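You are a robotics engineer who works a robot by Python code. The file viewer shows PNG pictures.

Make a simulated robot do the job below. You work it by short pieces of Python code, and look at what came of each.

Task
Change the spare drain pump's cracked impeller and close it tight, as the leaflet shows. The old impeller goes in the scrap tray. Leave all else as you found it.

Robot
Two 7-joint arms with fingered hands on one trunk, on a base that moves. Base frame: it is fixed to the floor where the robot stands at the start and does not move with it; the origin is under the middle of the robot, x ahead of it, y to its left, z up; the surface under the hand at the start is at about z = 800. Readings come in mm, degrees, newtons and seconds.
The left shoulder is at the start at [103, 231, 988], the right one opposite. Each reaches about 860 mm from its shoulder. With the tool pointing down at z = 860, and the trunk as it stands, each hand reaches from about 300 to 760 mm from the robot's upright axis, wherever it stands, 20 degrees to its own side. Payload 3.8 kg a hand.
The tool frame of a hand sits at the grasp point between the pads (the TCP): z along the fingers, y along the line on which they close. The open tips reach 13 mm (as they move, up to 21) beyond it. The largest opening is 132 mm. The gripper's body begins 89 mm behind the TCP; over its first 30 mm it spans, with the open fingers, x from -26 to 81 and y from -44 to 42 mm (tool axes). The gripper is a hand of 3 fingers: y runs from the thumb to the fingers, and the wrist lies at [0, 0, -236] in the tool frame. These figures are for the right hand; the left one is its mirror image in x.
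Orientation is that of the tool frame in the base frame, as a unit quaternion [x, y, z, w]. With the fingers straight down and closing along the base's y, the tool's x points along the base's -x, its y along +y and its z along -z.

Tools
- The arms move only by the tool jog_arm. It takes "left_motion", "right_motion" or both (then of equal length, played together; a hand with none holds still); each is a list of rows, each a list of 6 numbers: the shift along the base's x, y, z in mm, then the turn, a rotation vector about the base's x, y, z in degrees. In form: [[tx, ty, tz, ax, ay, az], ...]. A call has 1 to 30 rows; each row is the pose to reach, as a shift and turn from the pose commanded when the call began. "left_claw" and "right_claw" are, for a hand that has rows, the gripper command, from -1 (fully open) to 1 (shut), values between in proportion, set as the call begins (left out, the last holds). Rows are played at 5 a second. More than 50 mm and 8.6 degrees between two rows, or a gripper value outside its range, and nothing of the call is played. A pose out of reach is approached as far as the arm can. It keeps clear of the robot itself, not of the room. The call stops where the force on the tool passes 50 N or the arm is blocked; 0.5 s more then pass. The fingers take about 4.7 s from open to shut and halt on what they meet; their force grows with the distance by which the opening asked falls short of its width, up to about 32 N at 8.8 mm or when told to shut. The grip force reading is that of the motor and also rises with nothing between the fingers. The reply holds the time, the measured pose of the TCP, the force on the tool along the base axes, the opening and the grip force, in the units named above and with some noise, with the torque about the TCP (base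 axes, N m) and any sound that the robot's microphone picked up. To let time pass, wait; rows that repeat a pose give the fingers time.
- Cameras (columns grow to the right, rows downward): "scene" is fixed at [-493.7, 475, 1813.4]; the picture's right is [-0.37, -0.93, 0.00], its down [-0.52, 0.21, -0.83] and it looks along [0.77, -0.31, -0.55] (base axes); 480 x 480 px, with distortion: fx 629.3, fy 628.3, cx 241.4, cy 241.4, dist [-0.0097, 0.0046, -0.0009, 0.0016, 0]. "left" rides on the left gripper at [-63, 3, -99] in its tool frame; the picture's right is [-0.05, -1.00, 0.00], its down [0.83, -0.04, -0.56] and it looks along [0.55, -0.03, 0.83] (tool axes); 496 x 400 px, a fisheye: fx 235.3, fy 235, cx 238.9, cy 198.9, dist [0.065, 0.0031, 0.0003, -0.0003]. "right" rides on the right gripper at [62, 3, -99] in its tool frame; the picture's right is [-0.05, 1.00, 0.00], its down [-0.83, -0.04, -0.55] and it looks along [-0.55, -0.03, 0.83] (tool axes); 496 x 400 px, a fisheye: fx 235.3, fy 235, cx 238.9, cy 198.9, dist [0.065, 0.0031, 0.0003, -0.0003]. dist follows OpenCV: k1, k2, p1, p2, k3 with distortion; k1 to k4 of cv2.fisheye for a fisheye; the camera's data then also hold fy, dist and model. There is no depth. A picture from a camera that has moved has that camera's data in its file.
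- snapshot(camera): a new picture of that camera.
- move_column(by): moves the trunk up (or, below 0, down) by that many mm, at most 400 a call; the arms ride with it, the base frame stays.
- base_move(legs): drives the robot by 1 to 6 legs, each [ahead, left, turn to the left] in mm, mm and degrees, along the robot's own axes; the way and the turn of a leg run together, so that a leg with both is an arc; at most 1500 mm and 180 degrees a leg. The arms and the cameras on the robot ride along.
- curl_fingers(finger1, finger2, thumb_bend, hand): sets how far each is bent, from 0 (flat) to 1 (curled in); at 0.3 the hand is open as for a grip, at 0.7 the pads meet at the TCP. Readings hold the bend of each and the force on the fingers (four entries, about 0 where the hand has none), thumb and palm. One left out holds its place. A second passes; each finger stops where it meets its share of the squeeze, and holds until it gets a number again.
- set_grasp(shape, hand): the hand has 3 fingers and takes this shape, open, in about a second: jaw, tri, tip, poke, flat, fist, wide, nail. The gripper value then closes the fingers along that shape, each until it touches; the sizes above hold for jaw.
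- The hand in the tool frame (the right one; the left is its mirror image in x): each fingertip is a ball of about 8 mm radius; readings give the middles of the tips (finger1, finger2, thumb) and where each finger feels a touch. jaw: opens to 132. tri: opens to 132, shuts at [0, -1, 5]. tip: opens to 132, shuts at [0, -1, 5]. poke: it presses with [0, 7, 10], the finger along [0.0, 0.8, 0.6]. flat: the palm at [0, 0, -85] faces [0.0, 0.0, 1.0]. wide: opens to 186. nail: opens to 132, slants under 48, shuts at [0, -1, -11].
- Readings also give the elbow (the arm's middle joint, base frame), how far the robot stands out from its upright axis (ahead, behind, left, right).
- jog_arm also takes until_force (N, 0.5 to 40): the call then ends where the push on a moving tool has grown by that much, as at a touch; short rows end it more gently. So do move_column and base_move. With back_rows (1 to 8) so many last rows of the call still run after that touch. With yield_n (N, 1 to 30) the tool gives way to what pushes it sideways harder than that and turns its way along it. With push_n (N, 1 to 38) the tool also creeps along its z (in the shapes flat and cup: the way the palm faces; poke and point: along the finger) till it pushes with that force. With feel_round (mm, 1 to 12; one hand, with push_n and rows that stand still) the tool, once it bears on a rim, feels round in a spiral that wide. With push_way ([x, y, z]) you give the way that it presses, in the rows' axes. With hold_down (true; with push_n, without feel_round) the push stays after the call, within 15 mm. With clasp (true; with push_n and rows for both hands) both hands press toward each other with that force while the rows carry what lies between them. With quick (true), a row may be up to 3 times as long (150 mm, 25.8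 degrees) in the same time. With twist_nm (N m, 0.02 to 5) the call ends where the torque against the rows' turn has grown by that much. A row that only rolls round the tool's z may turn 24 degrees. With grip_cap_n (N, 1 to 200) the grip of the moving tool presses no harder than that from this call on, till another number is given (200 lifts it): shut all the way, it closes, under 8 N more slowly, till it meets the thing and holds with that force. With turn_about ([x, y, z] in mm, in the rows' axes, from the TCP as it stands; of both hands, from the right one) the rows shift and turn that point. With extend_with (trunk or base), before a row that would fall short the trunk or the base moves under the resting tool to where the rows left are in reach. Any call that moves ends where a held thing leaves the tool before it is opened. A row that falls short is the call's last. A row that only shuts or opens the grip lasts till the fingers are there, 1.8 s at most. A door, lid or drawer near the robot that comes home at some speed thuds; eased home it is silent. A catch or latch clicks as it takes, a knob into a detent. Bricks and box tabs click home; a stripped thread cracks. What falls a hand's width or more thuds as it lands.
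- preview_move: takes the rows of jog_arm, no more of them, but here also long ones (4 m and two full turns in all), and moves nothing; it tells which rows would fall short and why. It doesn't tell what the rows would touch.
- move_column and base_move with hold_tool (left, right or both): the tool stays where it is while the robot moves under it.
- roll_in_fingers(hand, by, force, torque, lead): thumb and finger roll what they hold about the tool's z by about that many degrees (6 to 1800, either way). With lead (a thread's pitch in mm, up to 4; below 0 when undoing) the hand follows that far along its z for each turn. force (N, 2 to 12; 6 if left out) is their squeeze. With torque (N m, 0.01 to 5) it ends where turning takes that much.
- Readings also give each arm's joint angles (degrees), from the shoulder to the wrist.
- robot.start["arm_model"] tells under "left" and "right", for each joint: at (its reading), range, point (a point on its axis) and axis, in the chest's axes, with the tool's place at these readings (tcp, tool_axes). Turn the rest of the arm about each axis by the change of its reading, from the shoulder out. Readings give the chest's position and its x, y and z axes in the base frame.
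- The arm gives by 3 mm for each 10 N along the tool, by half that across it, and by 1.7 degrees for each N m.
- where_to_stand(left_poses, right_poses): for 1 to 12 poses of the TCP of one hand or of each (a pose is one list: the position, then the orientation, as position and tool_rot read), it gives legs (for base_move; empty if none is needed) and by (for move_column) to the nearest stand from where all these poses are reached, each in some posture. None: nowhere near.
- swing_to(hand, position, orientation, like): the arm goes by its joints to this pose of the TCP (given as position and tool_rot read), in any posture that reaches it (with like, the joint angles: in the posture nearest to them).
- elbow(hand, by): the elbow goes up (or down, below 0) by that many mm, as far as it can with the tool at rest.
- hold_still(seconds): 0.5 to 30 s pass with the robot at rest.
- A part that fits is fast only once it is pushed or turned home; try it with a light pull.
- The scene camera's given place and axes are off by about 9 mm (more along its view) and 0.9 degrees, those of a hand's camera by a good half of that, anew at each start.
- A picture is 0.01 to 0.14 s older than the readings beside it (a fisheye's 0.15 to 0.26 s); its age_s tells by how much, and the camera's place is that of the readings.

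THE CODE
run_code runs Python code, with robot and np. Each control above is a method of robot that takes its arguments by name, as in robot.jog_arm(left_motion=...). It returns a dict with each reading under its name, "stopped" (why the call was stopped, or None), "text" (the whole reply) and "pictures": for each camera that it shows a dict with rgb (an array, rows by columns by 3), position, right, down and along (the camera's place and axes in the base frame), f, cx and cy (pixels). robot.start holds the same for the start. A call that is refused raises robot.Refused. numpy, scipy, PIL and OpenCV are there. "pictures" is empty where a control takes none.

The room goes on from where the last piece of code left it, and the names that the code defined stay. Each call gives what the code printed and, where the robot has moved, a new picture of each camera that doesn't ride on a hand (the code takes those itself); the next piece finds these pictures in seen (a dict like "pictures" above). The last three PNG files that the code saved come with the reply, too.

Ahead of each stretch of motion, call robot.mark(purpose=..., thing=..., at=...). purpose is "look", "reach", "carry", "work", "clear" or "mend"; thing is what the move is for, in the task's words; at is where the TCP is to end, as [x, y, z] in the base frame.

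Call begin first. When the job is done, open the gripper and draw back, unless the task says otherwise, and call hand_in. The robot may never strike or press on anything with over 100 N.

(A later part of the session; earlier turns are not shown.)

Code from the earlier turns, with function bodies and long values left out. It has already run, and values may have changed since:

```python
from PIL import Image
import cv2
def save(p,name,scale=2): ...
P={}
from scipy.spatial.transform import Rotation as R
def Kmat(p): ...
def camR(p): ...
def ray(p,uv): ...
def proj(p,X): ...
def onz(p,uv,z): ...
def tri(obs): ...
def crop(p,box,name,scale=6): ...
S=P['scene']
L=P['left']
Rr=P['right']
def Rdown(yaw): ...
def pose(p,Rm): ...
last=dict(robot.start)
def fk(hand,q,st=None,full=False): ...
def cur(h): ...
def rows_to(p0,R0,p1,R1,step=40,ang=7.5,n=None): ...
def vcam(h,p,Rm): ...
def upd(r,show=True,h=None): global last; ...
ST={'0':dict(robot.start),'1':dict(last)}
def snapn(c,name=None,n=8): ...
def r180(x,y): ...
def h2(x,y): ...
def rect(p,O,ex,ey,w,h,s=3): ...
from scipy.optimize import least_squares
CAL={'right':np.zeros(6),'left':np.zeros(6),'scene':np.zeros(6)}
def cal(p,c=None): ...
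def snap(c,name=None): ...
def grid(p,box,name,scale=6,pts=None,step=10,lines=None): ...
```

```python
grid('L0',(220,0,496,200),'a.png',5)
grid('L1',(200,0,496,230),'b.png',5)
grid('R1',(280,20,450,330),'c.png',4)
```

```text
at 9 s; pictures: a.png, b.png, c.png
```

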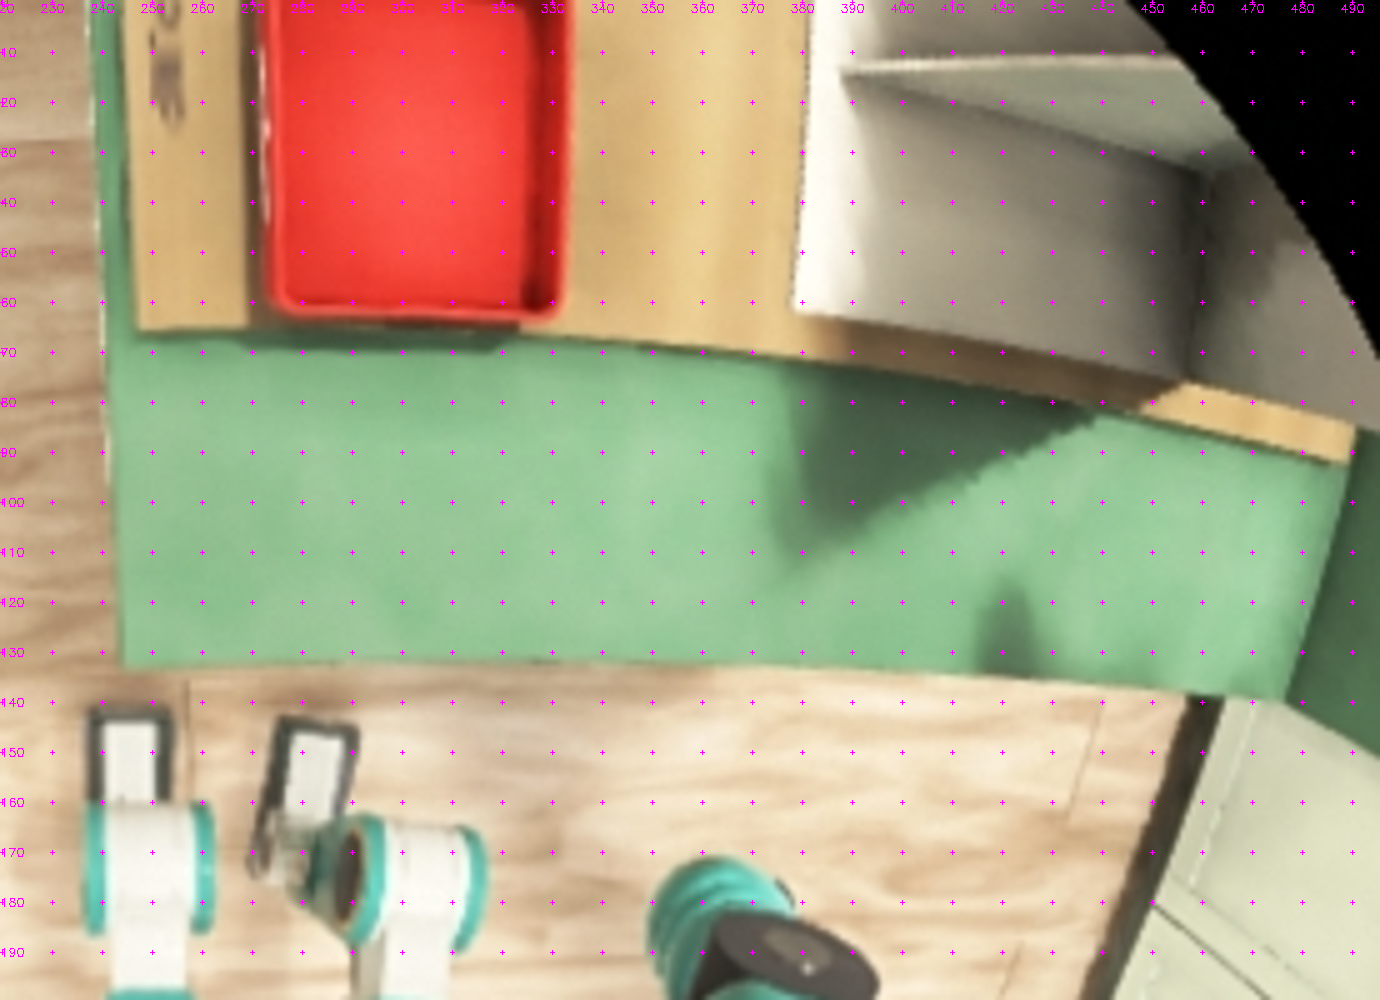

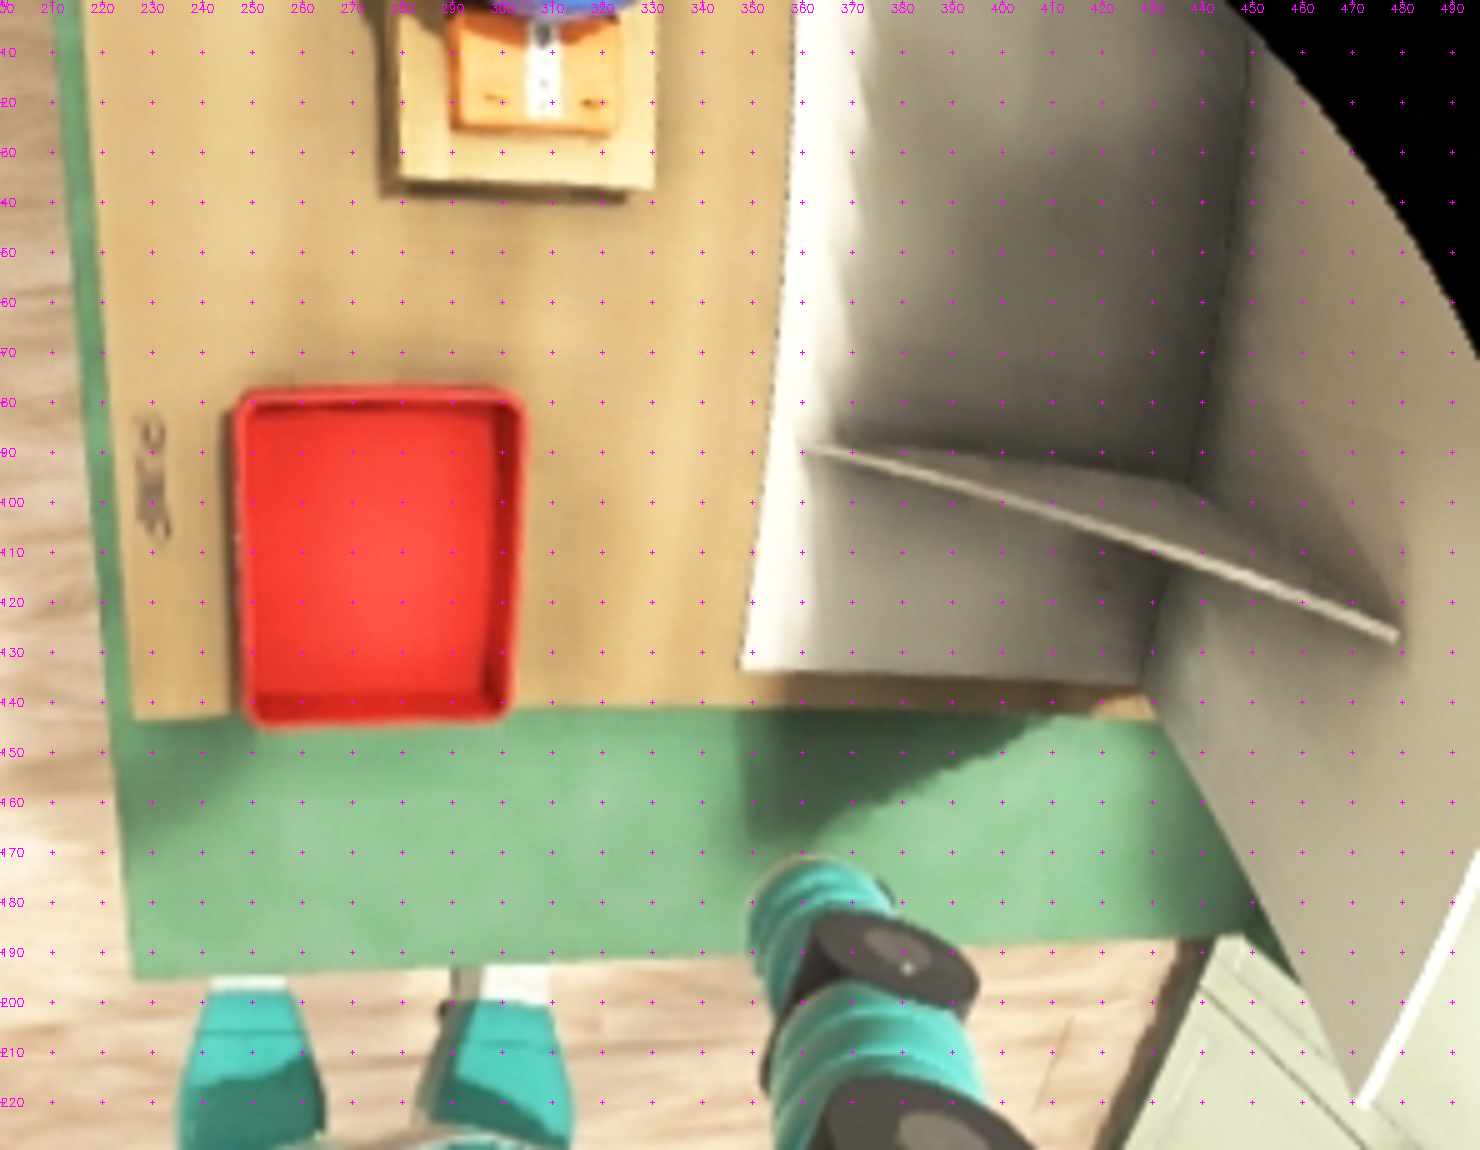

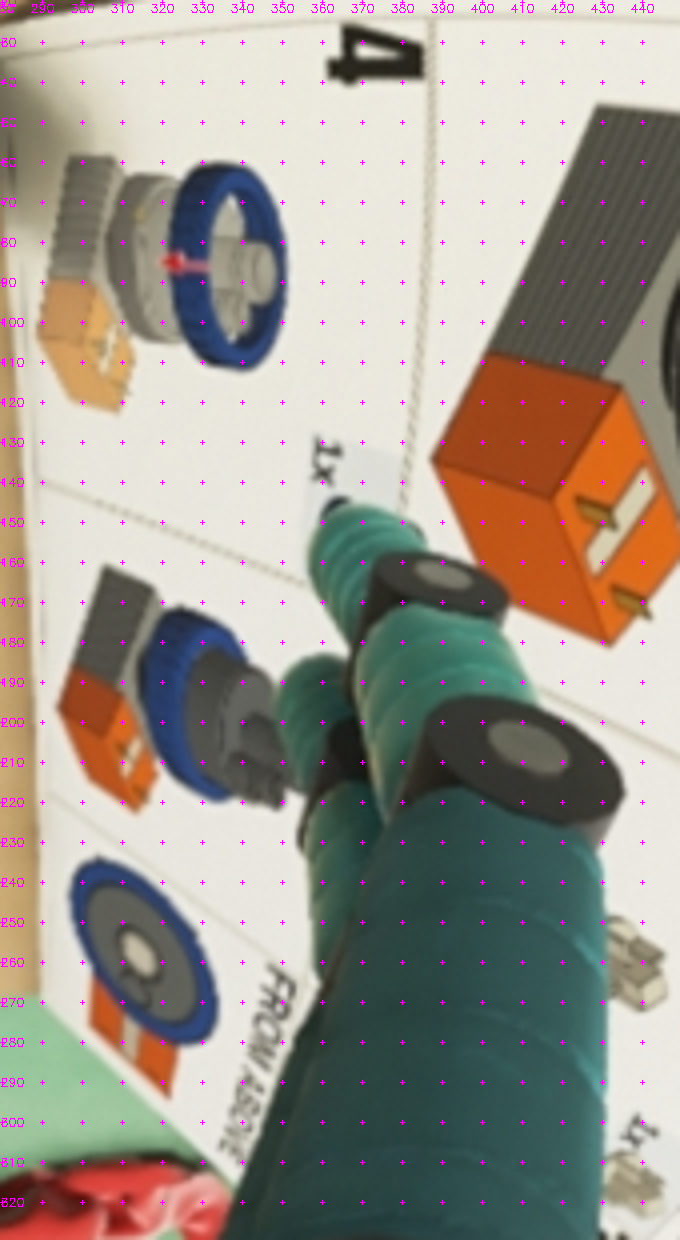

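```python
OBS={
'bNR':{'R0':(164.3,137.3),'R1':(170.8,32),'S0':(384.5,281.8),'L0':(489,92.5)},
'bFR':{'R0':(222.7,307.7),'R1':(230,275),'R2':(24,55.5),'S0':(293.5,205.6)},
'bNL':{'S0':(196,349.8),'L0':(247.3,65.6),'L1':(226.5,143.6)},
'lfN':{'R0':(254,135.8),'R1':(275.3,27.2),'R2':(394.7,52.3)},
'lfF':{'R0':(271.8,303.5),'R1':(289.6,268.2),'R2':(86.3,114.8)},
'tNL':{'S0':(214.5,390.2),'L0':(244.2,133),'L1':(226.3,195.8)},
'tNR':{'R0':(131,55.3),'S0':(421,308.8),'L0':(476.7,140),'L1':(447.5,186.5)},
'bsIn':{'R0':(105.5,57),'S0':(425.5,287.3)},
'bsOut':{'R0':(97,60),'S0':(429.5,286)},
'sNL':{'S0':(277.8,314),'L0':(378,61.6),'L1':(347.7,133.5)},
'gus':{'S0':(263.7,293.4),'L0':(387.7,14),'L1':(360.5,88.7)},
'gusT':{'S0':(287.6,219),'L1':(479.3,127)},
'lfTN':{'S0':(298.6,217.3),'L1':(472.3,221.5)},
'nestL':{'S0':(197.7,286.7),'L1':(280,35.2)},
'nestR':{'S0':(225.3,278.6),'L1':(330.4,37.3)},
'p6c':{'R0':(288.7,303.3),'R1':(314.3,257.8),'R2':(140.8,143.3)},
'p5a':{'R0':(271.7,258.3),'R1':(293.6,196.3),'R2':(202.5,87.2)},
'p5b':{'R0':(278.5,240),'R1':(305.7,160.4),'R2':(264.3,96.6)},
'p4a':{'R1':(288.3,102.7),'R2':(321.3,66),'R0':(265.3,196.5)},
'p4b':{'R1':(296.3,58.3),'R2':(370.4,78.8),'R0':(270.3,169)},
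'p1a':{'R1':(387,134.3),'R2':(331.3,182),'R0':(331.7,249.5)},
'p1b':{'R1':(431.8,181.3),'R2':(312.7,225.6)},
'p1c':{'R1':(417.3,144.3),'R2':(333.4,207.4)},
'p6a':{'R1':(322,294.3),'R2':(101.3,173.3),'R0':(296.3,328.7)},
}
PLANES=[['bNR','bFR','bNL'],['tNL','tNR'],['lfN','lfF']]
def bundle(extra=None,verbose=True):
    names=list(OBS)
    X0=np.array([tri([(cal(k),uv) for k,uv in OBS[n].items()])[0] for n in names])
    cams=['right','left','scene']
    pics=sorted({k for n in names for k in OBS[n] if k[0]!='S'})
    def unpack(x): return {c:x[6*i:6*i+6] for i,c in enumerate(cams)},{k:x[18+6*i:24+6*i] for i,k in enumerate(pics)},x[18+6*len(pics):].reshape(-1,3)
    def f(x):
        C,D,X=unpack(x); res=[]
        cp={k:cal(k,C[P[k]['cam']]+D.get(k,0)) for k in {k for n in names for k in OBS[n]}}
        for n,Xi in zip(names,X):
            for k,uv in OBS[n].items(): res+=list((proj(cp[k],Xi)[0]-uv)/0.4)
        for c in cams:
            s=1 if c=='scene' else 0.55
            res+=list(C[c][:3]/(6*s))+list(C[c][3:]/(0.7*s))
        for k in pics: res+=list(D[k][:3]/0.3)+list(D[k][3:]/0.04)
        for pl in PLANES:
            z=np.array([X[names.index(n)][2] for n in pl]); res+=list((z-z.mean())/0.2)
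        if extra: res+=list(extra(C))
        return np.array(res)
    s=least_squares(f,np.r_[np.concatenate([CAL[c] for c in cams]),np.zeros(6*len(pics)),X0.ravel()],loss='soft_l1')
    C,D,X=unpack(s.x); CAL.update(C)
    sd=np.sqrt(np.diag(np.linalg.inv(s.jac.T@s.jac)))
    with np.printoptions(precision=2):
        for i,c in enumerate(cams): print(c,C[c],'sd',sd[6*i:6*i+6])
    if verbose:
        for n,Xi in zip(names,X): print(n,Xi,{k:np.round(proj(cal(k),Xi)[0]-uv,1).tolist() for k,uv in OBS[n].items()})
    return dict(zip(names,X))
PT=bundle()
```

```text
right [ 5.01 -0.19  3.21 -0.38  0.65  0.14] sd [1.61 2.36 2.12 0.14 0.27 0.18]
left [ 1.01  2.28 -3.21 -0.13  0.08  0.2 ] sd [2.31 2.77 3.02 0.27 0.2  0.18]
scene [-0.26  0.94 33.45 -0.03  0.87  0.24] sd [5.29 4.55 6.85 0.16 0.19 0.19]
bNR [ 578.6 -375.5  810.1] {'R0': [0.6, 0.3], 'R1': [-0.6, -0.2], 'S0': [-0.1, -0.3], 'L0': [-0.1, 0.1]}
bFR [1012.1 -332.   810.2] {'R0': [1.1, -0.2], 'R1': [0.9, 0.2], 'R2': [-0.3, -0.5], 'S0': [0.2, 0.1]}
bNL [524.6 157.1 810.1] {'S0': [-0.5, 0.1], 'L0': [0.1, 0.1], 'L1': [0.2, 0.0]}
lfN [ 582.7 -253.1  814.5] {'R0': [0.1, -0.3], 'R1': [-0.5, 0.2], 'R2': [-0.5, 0.7]}
lfF [ 996.1 -211.8  814.5] {'R0': [0.7, 0.2], 'R1': [-0.2, 0.8], 'R2': [0.2, -1.3]}
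tNL [406.1 155.6 798.6] {'S0': [0.4, -0.1], 'L0': [-0.5, 0.1], 'L1': [0.1, -0.1]}
tNR [ 462.6 -406.6  798.6] {'R0': [0.2, -0.1], 'S0': [-0.1, 0.0], 'L0': [-0.8, 0.2], 'L1': [0.8, -0.1]}
bsIn [ 462.1 -406.8  866.2] {'R0': [0.4, -0.1], 'S0': [0.2, -0.1]}
bsOut [ 463.  -418.1  865.8] {'R0': [0.2, -0.1], 'S0': [-0.1, 0.1]}
sNL [562.6 -61.9 814. ] {'S0': [-1.0, 0.2], 'L0': [0.1, 0.3], 'L1': [0.3, -0.1]}
gus [646.  -65.1 815.1] {'S0': [0.0, 0.0], 'L0': [0.5, 0.2], 'L1': [-0.5, -0.2]}
gusT [ 653.  -124.6 1015.6] {'S0': [0.0, -0.0], 'L1': [0.1, -0.2]}
lfTN [ 566.3 -105.8 1073.6] {'S0': [-0.0, 0.1], 'L1': [0.2, -0.1]}
nestL [710.2  85.3 834.6] {'S0': [0.2, -0.0], 'L1': [-0.1, -0.1]}
nestR [718.3   8.4 832.3] {'S0': [0.3, -0.1], 'L1': [-0.1, -0.1]}
p6c [ 902.7 -189.4  870.6] {'R0': [0.3, -0.2], 'R1': [-0.2, 0.6], 'R2': [0.1, -0.3]}
p5a [ 812.8 -223.2  825. ] {'R0': [0.3, -0.2], 'R1': [-0.0, 0.8], 'R2': [0.2, -0.3]}
p5b [ 742.1 -218.1  848.4] {'R0': [0.3, -0.5], 'R1': [-0.4, 0.5], 'R2': [0.0, 0.1]}
p4a [ 674.1 -238.3  824.2] {'R1': [-0.1, 0.9], 'R2': [0.2, -0.0], 'R0': [0.1, -0.5]}
p4b [ 619.3 -234.4  842.2] {'R1': [-0.3, 0.4], 'R2': [-0.2, 0.4], 'R0': [0.1, -0.4]}
p1a [ 674.9 -172.6  939. ] {'R1': [-0.2, 0.5], 'R2': [-0.0, -0.2], 'R0': [0.4, -0.1]}
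p1b [ 698.  -146.6  981.2] {'R1': [-0.2, 0.6], 'R2': [-0.1, -0.0]}
p1c [ 673.4 -159.1  964.7] {'R1': [-0.1, 0.7], 'R2': [0.1, -0.2]}
p6a [ 976.7 -167.9  894.4] {'R1': [-0.2, 0.4], 'R2': [0.1, -0.3], 'R0': [0.4, -0.1]}
at 9 s; pictures: none, as the robot has not moved
```

```python
ST['R0']=ST['L0']=ST['0'];ST['R1']=ST['L1']=ST['1']
def ball(p,c,r=8):
    d=c-p['position']; D=np.linalg.norm(d); d/=D
    a=np.cross(d,[0.3,0.2,1]);a/=np.linalg.norm(a);b=np.cross(d,a)
    t=np.linspace(0,2*np.pi,40)[:,None]
    return proj(p,c-d*r*r/D+(a*np.cos(t)+b*np.sin(t))*r*np.sqrt(1-r*r/D/D))
def tips(st,h): return np.array(st[h+'_position'])+R.from_quat(st[h+'_tool_rot']).apply(np.array(st[h+'_fingertips']))
ims=[]
for k,h in (('R0','right'),('L0','left')):
    st=dict(ST[k]); s=1 if h=='right' else -1
    st[h+'_fingertips']=[[12*s,74.2,5],[-12*s,74.2,5],[0,-75,4]]
    for c in (np.zeros(6),None):
        p=cal(k,c)
        ims.append(grid(k,(60,135,420,215),None,4,step=0,lines=[ball(p,t) for t in tips(st,h)]))
Image.fromarray(np.vstack(ims)).save('a.png')
p=cal('S0')
grid('S0',(140,190,420,290),'b.png',5,step=0,lines=[ball(p,t) for h in ('left','right') for t in tips(ST['0'],h)])
```

```text
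at 9 s; pictures: a.png, b.png
```

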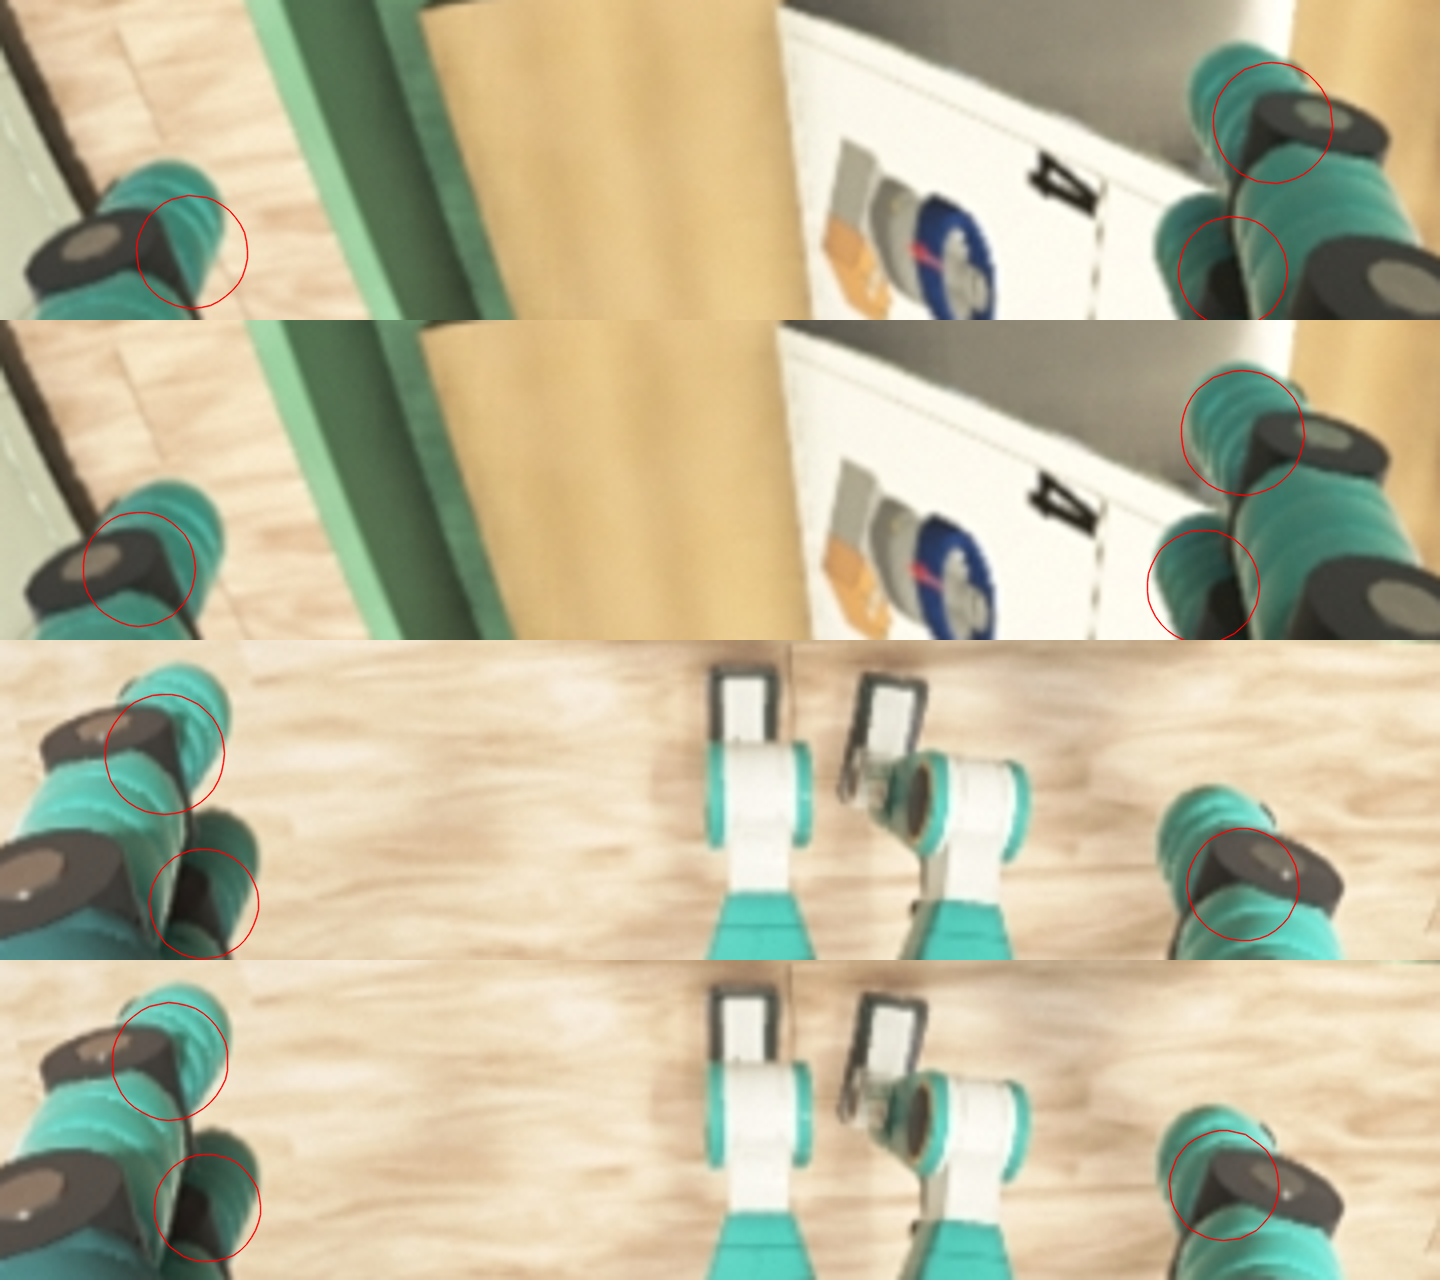

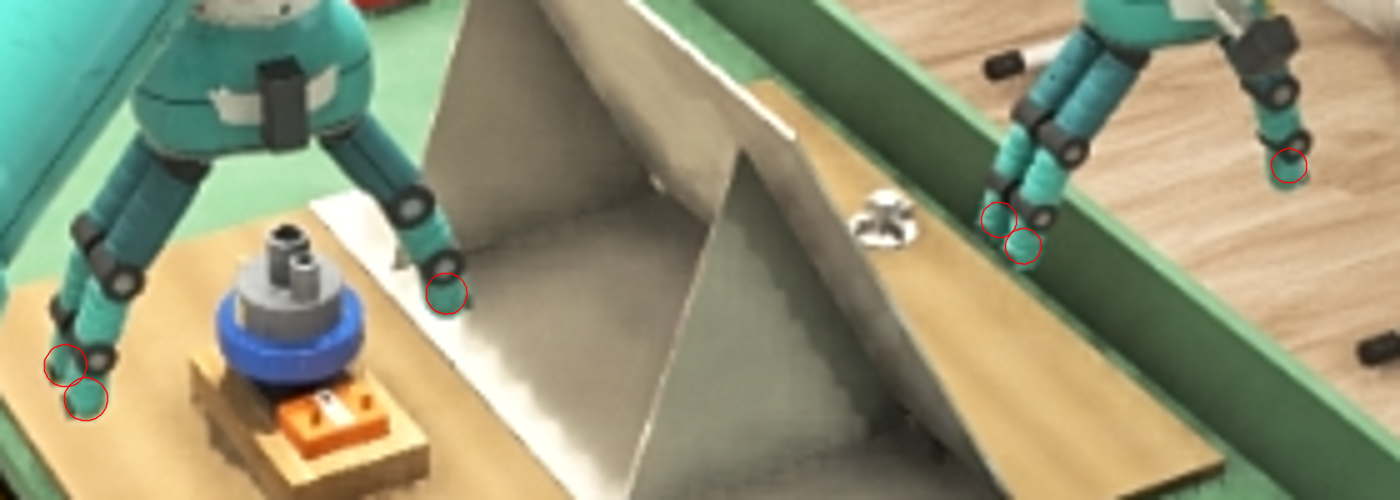

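```python
TIPUV={'right':[(370.4,159.2),(361.2,196.4),(101.4,188.4)],'left':[(103.9,154.4),(111.9,190.1),(362.6,184.9)]}
# nominal camera in the tool frame, from the pictures' own data
def camtool(h):
    ks=[k for k in ST if k in P and P[k]['cam']==h]
    os_=[];Ms=[]
    for k in ks:
        Rm=R.from_quat(ST[k][h+'_tool_rot'])
        os_.append(Rm.inv().apply(P[k]['position']-np.array(ST[k][h+'_position']))); Ms.append(Rm.inv().as_matrix()@camR(P[k]))
    return np.array(os_),np.mean(Ms,0)
TC={}
for h in ('left','right'):
    o,M=camtool(h); print(h,o); 
    d=dict(P[h]); d['position']=np.array([62.5 if h=='right' else -62.5,3.3,-99.]); d['right'],d['down'],d['along']=M.T; TC[h]=d
for c in CAL: CAL[c]=np.r_[CAL[c][:6],0,0,0]
def cal(p,c=None):
    if isinstance(p,str): p=P[p]
    c=CAL[p['cam']] if c is None else c
    M=camR(p); U,_,Vt=np.linalg.svd(M); M=U@Vt
    d=dict(p); d['position']=p['position']+M@c[:3]
    M2=M@R.from_rotvec(c[3:6],degrees=True).as_matrix()
    d['right'],d['down'],d['along']=M2.T
    d['f']=p['f']*(1+c[6]/100); d['fy']=p['fy']*(1+c[6]/100); d['cx']=p['cx']+c[7]; d['cy']=p['cy']+c[8]
    return d
DP={}
def bundle(verbose=True,sp=0.5,sr=0.06,sf=0.5,sc=1.5):
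    names=list(OBS)
    X0=np.array([tri([(cal(k),uv) for k,uv in OBS[n].items()])[0] for n in names])
    cams=['right','left','scene']
    allp=sorted({k for n in names for k in OBS[n]})
    pics=[k for k in allp if k[0]!='S']
    idx={k:[i for i,n in enumerate(names) if k in OBS[n]] for k in allp}
    uvs={k:np.array([OBS[names[i]][k] for i in idx[k]]) for k in allp}
    def unpack(x): return {c:x[9*i:9*i+9] for i,c in enumerate(cams)},x[27:31],{k:np.r_[x[31+6*i:37+6*i],0,0,0] for i,k in enumerate(pics)},x[31+6*len(pics):].reshape(-1,3)
    def f(x):
        C,T,D,X=unpack(x); res=[]
        for k in allp: res+=list(((proj(cal(k,C[P[k]['cam']]+D.get(k,0)),X[idx[k]])-uvs[k])/0.4).ravel())
        for c in cams:
            s=1 if c=='scene' else 0.55
            res+=list(C[c][:3]/(np.array([5,5,9])*s))+list(C[c][3:6]/(0.6*s))+[C[c][6]/sf]+list(C[c][7:]/sc)
        for k in pics: res+=list(D[k][:3]/sp)+list(D[k][3:6]/sr)
        for pl in PLANES:
            z=np.array([X[names.index(n)][2] for n in pl]); res+=list((z-z.mean())/0.2)
        for h in ('left','right'):
            s=1 if h=='right' else -1
            tp=np.array([[12*s,74.2+T[0],5+T[1]],[-12*s,74.2+T[0],5+T[1]],[0,-75-T[0]+T[2],4+T[1]+T[3]]])
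            res+=list(((proj(cal(TC[h],C[h]),tp)-TIPUV[h])/0.7).ravel())
        res+=list(T/[4,4,0.3,0.3])
        return np.array(res)
    s=least_squares(f,np.r_[np.concatenate([CAL[c] for c in cams]),np.zeros(4+6*len(pics)),X0.ravel()],loss='soft_l1',f_scale=2)
    C,T,D,X=unpack(s.x); CAL.update(C); DP.update(D)
    sd=np.sqrt(np.diag(np.linalg.inv(s.jac.T@s.jac)))
    with np.printoptions(precision=2):
        for i,c in enumerate(cams): print(c,C[c],'sd',sd[9*i:9*i+9])
        print('tips',T,'cost',s.cost,len(s.fun)-len(s.x))
        if verbose:
            for k in D: print(k,D[k][:6])
    if verbose:
        for n,Xi in zip(names,X): print(n,Xi,{k:np.round(proj(cal(k),Xi)[0]-uv,1).tolist() for k,uv in OBS[n].items()})
    return dict(zip(names,X))
PT=bundle()
print(tri([(cal('R0'),(223.3,271)),(cal('R1'),(234,213)),(cal('R2'),(156.2,27.5))]))
grid('R2',(130,0,190,45),'a.png',20,step=5)
grid('R1',(215,188,255,225),'b.png',20,step=5)
```

```text
left [[-62.6   3.4 -99.3]
 [-62.3   2.8 -99.3]]
right [[ 62.5   1.3 -99.2]
 [ 63.3   3.2 -98.5]
 [ 63.6   2.8 -98.4]]
right [ 1.71  0.46  1.6  -0.27  0.08 -0.14 -0.09 -3.96 -0.77] sd [0.78 1.16 1.71 0.24 0.25 0.14 0.38 1.3  1.17]
left [ 1.59  4.13 -3.78 -0.07  0.03 -0.01 -0.23 -0.3  -0.5 ] sd [0.73 1.39 1.74 0.26 0.24 0.13 0.4  1.15 1.07]
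scene [ 3.05  0.53 16.68  0.    0.72  0.11  0.63 -0.23 -0.14] sd [4.41 3.47 8.68 0.18 0.2  0.16 0.53 1.46 1.46]
tips [0.62 3.06 0.05 0.24] cost 38.56989380031008 81
L0 [ 0.1   0.29  0.09 -0.02 -0.03  0.03]
L1 [-0.16 -0.26 -0.18  0.02  0.03 -0.03]
R0 [ 0.03 -0.39  0.14  0.02  0.02 -0.02]
R1 [-0.13  1.11 -0.13 -0.06  0.01 -0.01]
R2 [ 0.38 -0.25  0.15  0.02 -0.01  0.07]
bNR [ 579.1 -377.8  810.5] {'R0': [0.4, 0.1], 'R1': [-0.5, 0.4], 'S0': [-0.0, -0.1], 'L0': [-0.1, 0.2]}
bFR [1015.4 -332.2  810.6] {'R0': [0.2, -0.4], 'R1': [0.4, 0.4], 'R2': [0.1, -0.7], 'S0': [-0.1, -0.0]}
bNL [523.1 156.8 810.6] {'S0': [-0.4, 0.1], 'L0': [0.1, 0.3], 'L1': [0.1, -0.2]}
lfN [ 582.8 -254.6  814.2] {'R0': [-0.0, -0.6], 'R1': [-0.4, 0.9], 'R2': [-0.0, 0.5]}
lfF [1000.2 -209.6  814.2] {'R0': [0.4, 0.1], 'R1': [0.0, 1.2], 'R2': [0.6, -1.0]}
tNL [404.  155.1 799.1] {'S0': [0.5, -0.3], 'L0': [-0.5, 0.3], 'L1': [-0.0, -0.3]}
tNR [ 462.6 -409.3  799.1] {'R0': [0.1, -0.2], 'S0': [-0.1, 0.1], 'L0': [-0.8, 0.3], 'L1': [0.7, -0.2]}
bsIn [ 462.1 -409.5  867.5] {'R0': [0.3, -0.3], 'S0': [0.3, -0.1]}
bsOut [ 463.  -420.8  867. ] {'R0': [0.1, -0.3], 'S0': [-0.1, 0.0]}
sNL [561.9 -63.3 814.2] {'S0': [-0.8, 0.3], 'L0': [0.2, 0.5], 'L1': [0.3, -0.4]}
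gus [645.8 -65.9 815.7] {'S0': [0.1, 0.0], 'L0': [0.5, 0.4], 'L1': [-0.5, -0.4]}
gusT [ 653.  -125.4 1017.1] {'S0': [0.0, -0.0], 'L1': [0.1, -0.5]}
lfTN [ 566.1 -106.9 1075.2] {'S0': [-0.1, 0.1], 'L1': [0.3, -0.4]}
nestL [709.7  85.3 835.3] {'S0': [0.3, -0.1], 'L1': [-0.2, -0.4]}
nestR [718.1   8.2 833.1] {'S0': [0.3, -0.1], 'L1': [-0.2, -0.4]}
p6c [ 905.6 -187.9  870.4] {'R0': [0.0, -0.3], 'R1': [0.0, 0.9], 'R2': [0.3, -0.4]}
p5a [ 814.7 -223.   824.7] {'R0': [-0.0, -0.4], 'R1': [0.2, 1.2], 'R2': [0.5, -0.4]}
p5b [ 743.4 -218.4  848.4] {'R0': [0.0, -0.7], 'R1': [-0.2, 1.1], 'R2': [0.3, 0.0]}
p4a [ 674.8 -239.2  824.1] {'R1': [0.2, 1.5], 'R2': [0.6, -0.1], 'R0': [-0.1, -0.7]}
p4b [ 619.7 -235.5  842.2] {'R1': [-0.1, 1.1], 'R2': [0.2, 0.2], 'R0': [-0.1, -0.6]}
p1a [ 675.3 -173.1  939.4] {'R1': [0.1, 1.4], 'R2': [0.3, -0.3], 'R0': [0.2, -0.3]}
p1b [ 698.4 -146.7  981.9] {'R1': [0.0, 1.4], 'R2': [0.1, -0.1]}
p1c [ 673.7 -159.4  965.3] {'R1': [0.2, 1.6], 'R2': [0.3, -0.3]}
p6a [ 980.7 -165.2  894.4] {'R1': [-0.0, 0.8], 'R2': [0.3, -0.5], 'R0': [0.1, -0.2]}
(array([ 835.9, -315. ,  833. ]), [array([ 0. , -0.6]), array([0. , 1.5]), array([ 1.1, -0.6])])
at 9 s; pictures: a.png, b.png
```

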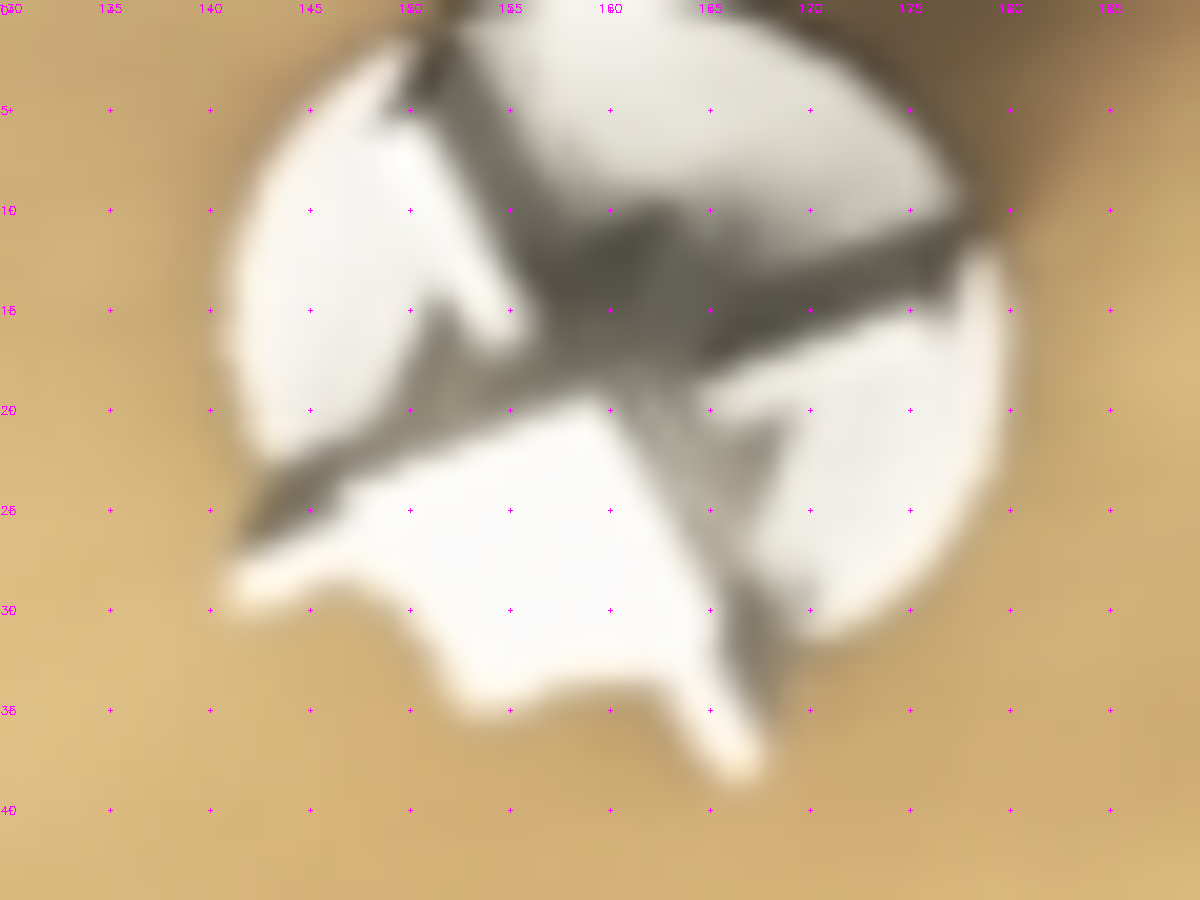

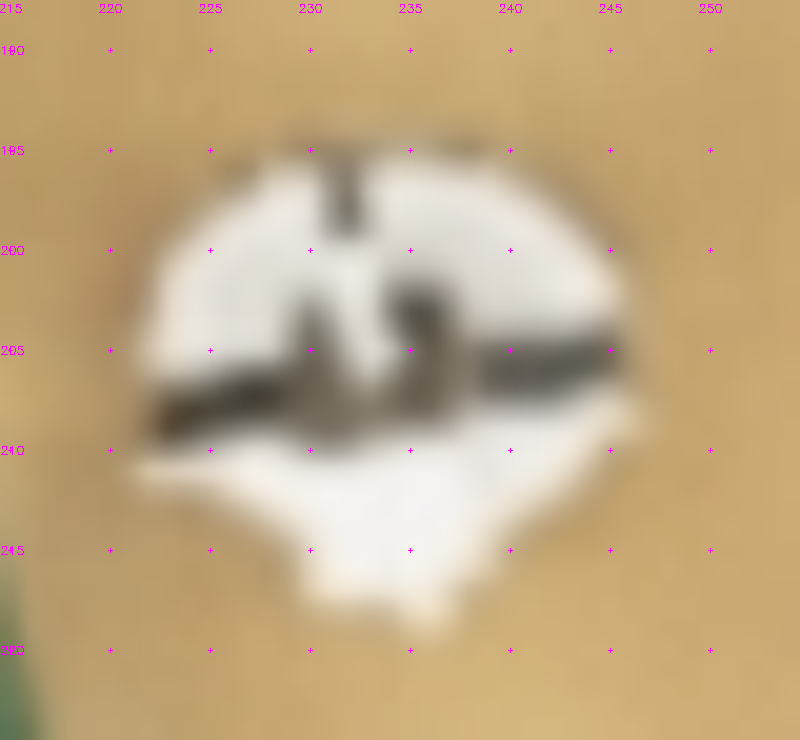

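```python
for i in range(3):
    q=snap('right'); print(q['position'],q['along']*100)
def imp_pts(x):
    cx,cy,yaw,rd,hv,rv,hw,hh=x[:8]; z0=x[8]; td=2.5
    Rz=R.from_euler('z',yaw,degrees=True)
    T=lambda v:Rz.apply(np.array(v,float))+[cx,cy,z0]
    return T,rd,hv,rv,hw,hh,td
def f(x):
    T,rd,hv,rv,hw,hh,td=imp_pts(x); p=cal('R2'); res=[]
    for X,uv in [((-hw,-hw,hh),(159.8,18.8)),((hw,hw,hh),(152.6,36)),((rv,0,hv),(140.6,29.6)),((0,rv,hv),(167,38.7)),((-rv,0,hv),(177,15.7)),((0,-rv,hv),(149.3,5.2)),((-hw,0,hv),(164.8,20)),((0,-hw,hv),(155,17)),((-hw,-hw,td),(163,9)),((hw,-hw,td),(151,13.7)),((-rv,0,td),(178.8,10.8)),((0,-rv,td),(151.3,0.6))]:
        res+=list(proj(p,T(X))[0]-uv)
    for uv in [(140.7,15),(142,22),(145,4.4),(180.3,17),(178.7,24.5),(175,29.7),(171,31.7),(172,3.5)]:
        res.append(np.linalg.norm(onz(p,uv,x[8]+td*.7)[0,:2]-x[:2])-rd)
    res.append(x[8]-810.5)
    return res
s=least_squares(f,[836,-315,8,20,14,20,7,22,810.5]); print(s.x,s.cost); IMP=s.x
for yaw in (90+IMP[2],):
  for z in (900,835):
    rows=rows_to(*cur('right'),[IMP[0],IMP[1],z],Rdown(yaw))
    print(robot.preview_move(right_motion=rows)['text'])
print(last['chest position'],last['chest axes'],last['trunk travel left (down, up)'])
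```

```text
[ 757.9 -417.1 1044.7] [ 11.3  92.5 -36.2]
[ 757.9 -417.1 1044.7] [ 11.3  92.5 -36.2]
[ 757.9 -417.1 1044.7] [ 11.3  92.5 -36.2]
[ 836.8 -314.9    6.2   19.6   13.2   19.6    7.    23.3  810.5] 1.0974641969843457
every row is in reach
right fingertips at the last pose, as now bent (base frame): [[766.0, -335.0, 896.0], [763.0, -311.0, 896.0], [913.0, -308.0, 897.0]]
every row is in reach
right fingertips at the last pose, as now bent (base frame): [[766.0, -335.0, 831.0], [763.0, -311.0, 831.0], [913.0, -308.0, 832.0]]
[198.5, -27.0, 969.1] [[0.8241, -0.0001, -0.5665], [0.0001, 1.0, 0.0], [0.5665, 0.0, 0.8241]] [-265.0, 217.0]
at 9 s; pictures: scene
```

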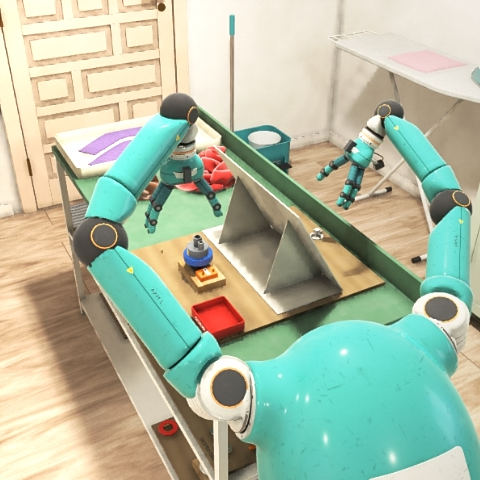

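```python
CMD={h:None for h in ('left','right')}
def claw(w): return float(np.clip(1-w/66,-1,1))
def go(h,p1,R1=None,w=None,step=40,ang=7.5,n=None,hold=0,show=True,**kw):
    p0,R0=cur(h); R1=R0 if R1 is None else R1
    rows=rows_to(p0,R0,p1,R1,step,ang,n); rows+= [rows[-1]]*hold
    a={h+'_motion':rows}
    if w is not None: a[h+'_claw']=claw(w)
    r=upd(robot.jog_arm(**a,**kw),show,h)
    if show: print('tips',r[h+'_fingertips'],'ff',r[h+'_finger forces'],{k:v for k,v in r.items() if 'touch' in k})
    return r
robot.mark(purpose='reach',thing='the new impeller',at=[837,-315,840])
r=upd(robot.set_grasp(shape='tip',hand='right'),h='right'); print(r['right_fingertips'])
r=go('right',[836.8,-314.9,890],Rdown(96.2),w=26,n=16)
p=snapn('right','R3'); save(p,'a.png')
```

```text
stopped: None t 9.8
right {'position': [768.4, -309.6, 999.7], 'tool_rot': [-0.643, 0.704, 0.201, 0.224], 'contact_force': [0.5, -1.1, -0.4], 'wrist_torque': [0.01, 0.0, 0.02], 'opening': 131.8, 'finger_force': 0.1, 'joint angles': [129.5, 72.1, -61.5, 50.8, -59.0, 103.7, 26.4]}
  > robot x, y, heading: [139.3, -26.1, 0.1]
  > stops so far: 1
[[11.5, 74.5, 4.9], [-11.8, 73.5, 5.0], [0.0, -74.7, 4.2]]
stopped: None t 13.3
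right {'position': [838.4, -315.9, 891.9], 'tool_rot': [0.745, -0.667, -0.003, 0.004], 'contact_force': [-0.7, -0.4, -0.1], 'wrist_torque': [-0.01, -0.01, -0.01], 'opening': 25.6, 'finger_force': 0.1, 'joint angles': [133.8, 47.5, -79.0, 26.5, -85.9, 104.2, 2.6]}
  > right joints allow a turn about the tool's z of: [170.0, -170.0]
  > robot x, y, heading: [139.3, -26.1, 0.1]
  > stops so far: 1
tips [[11.8, 20.7, 5.5], [-12.2, 21.0, 5.5], [0.5, -22.1, 3.9]] ff [0.0, 0.0, 0.0, 0.0, 0.0, 0.1] {}
at 13 s; pictures: scene, a.png
```

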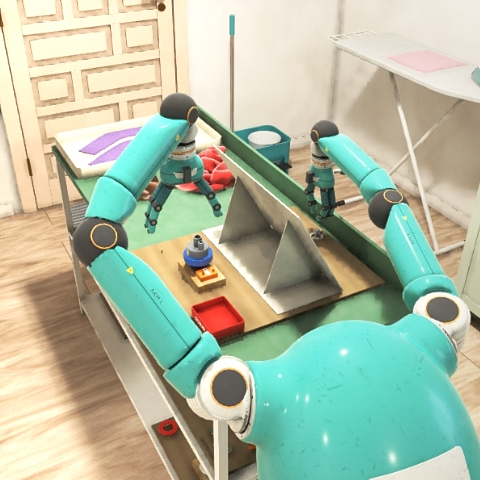

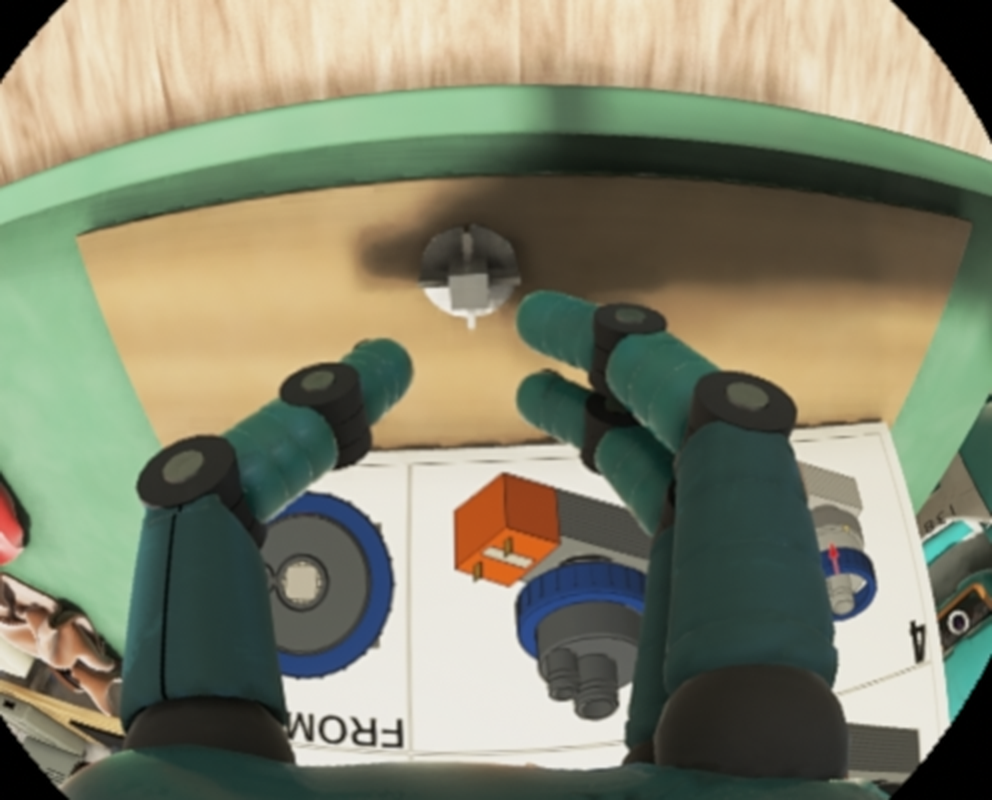

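```python
grid('R3',(20,100,270,310),'a.png',5)
grid('R3',(250,95,496,310),'b.png',5)
q=dict(P['R3']); q['rgb']=(255*(q['rgb']/255.)**0.6).astype(np.uint8)
grid(q,(200,105,270,170),'c.png',15,step=5)
```

```text
at 13 s; pictures: a.png, b.png, c.png
```

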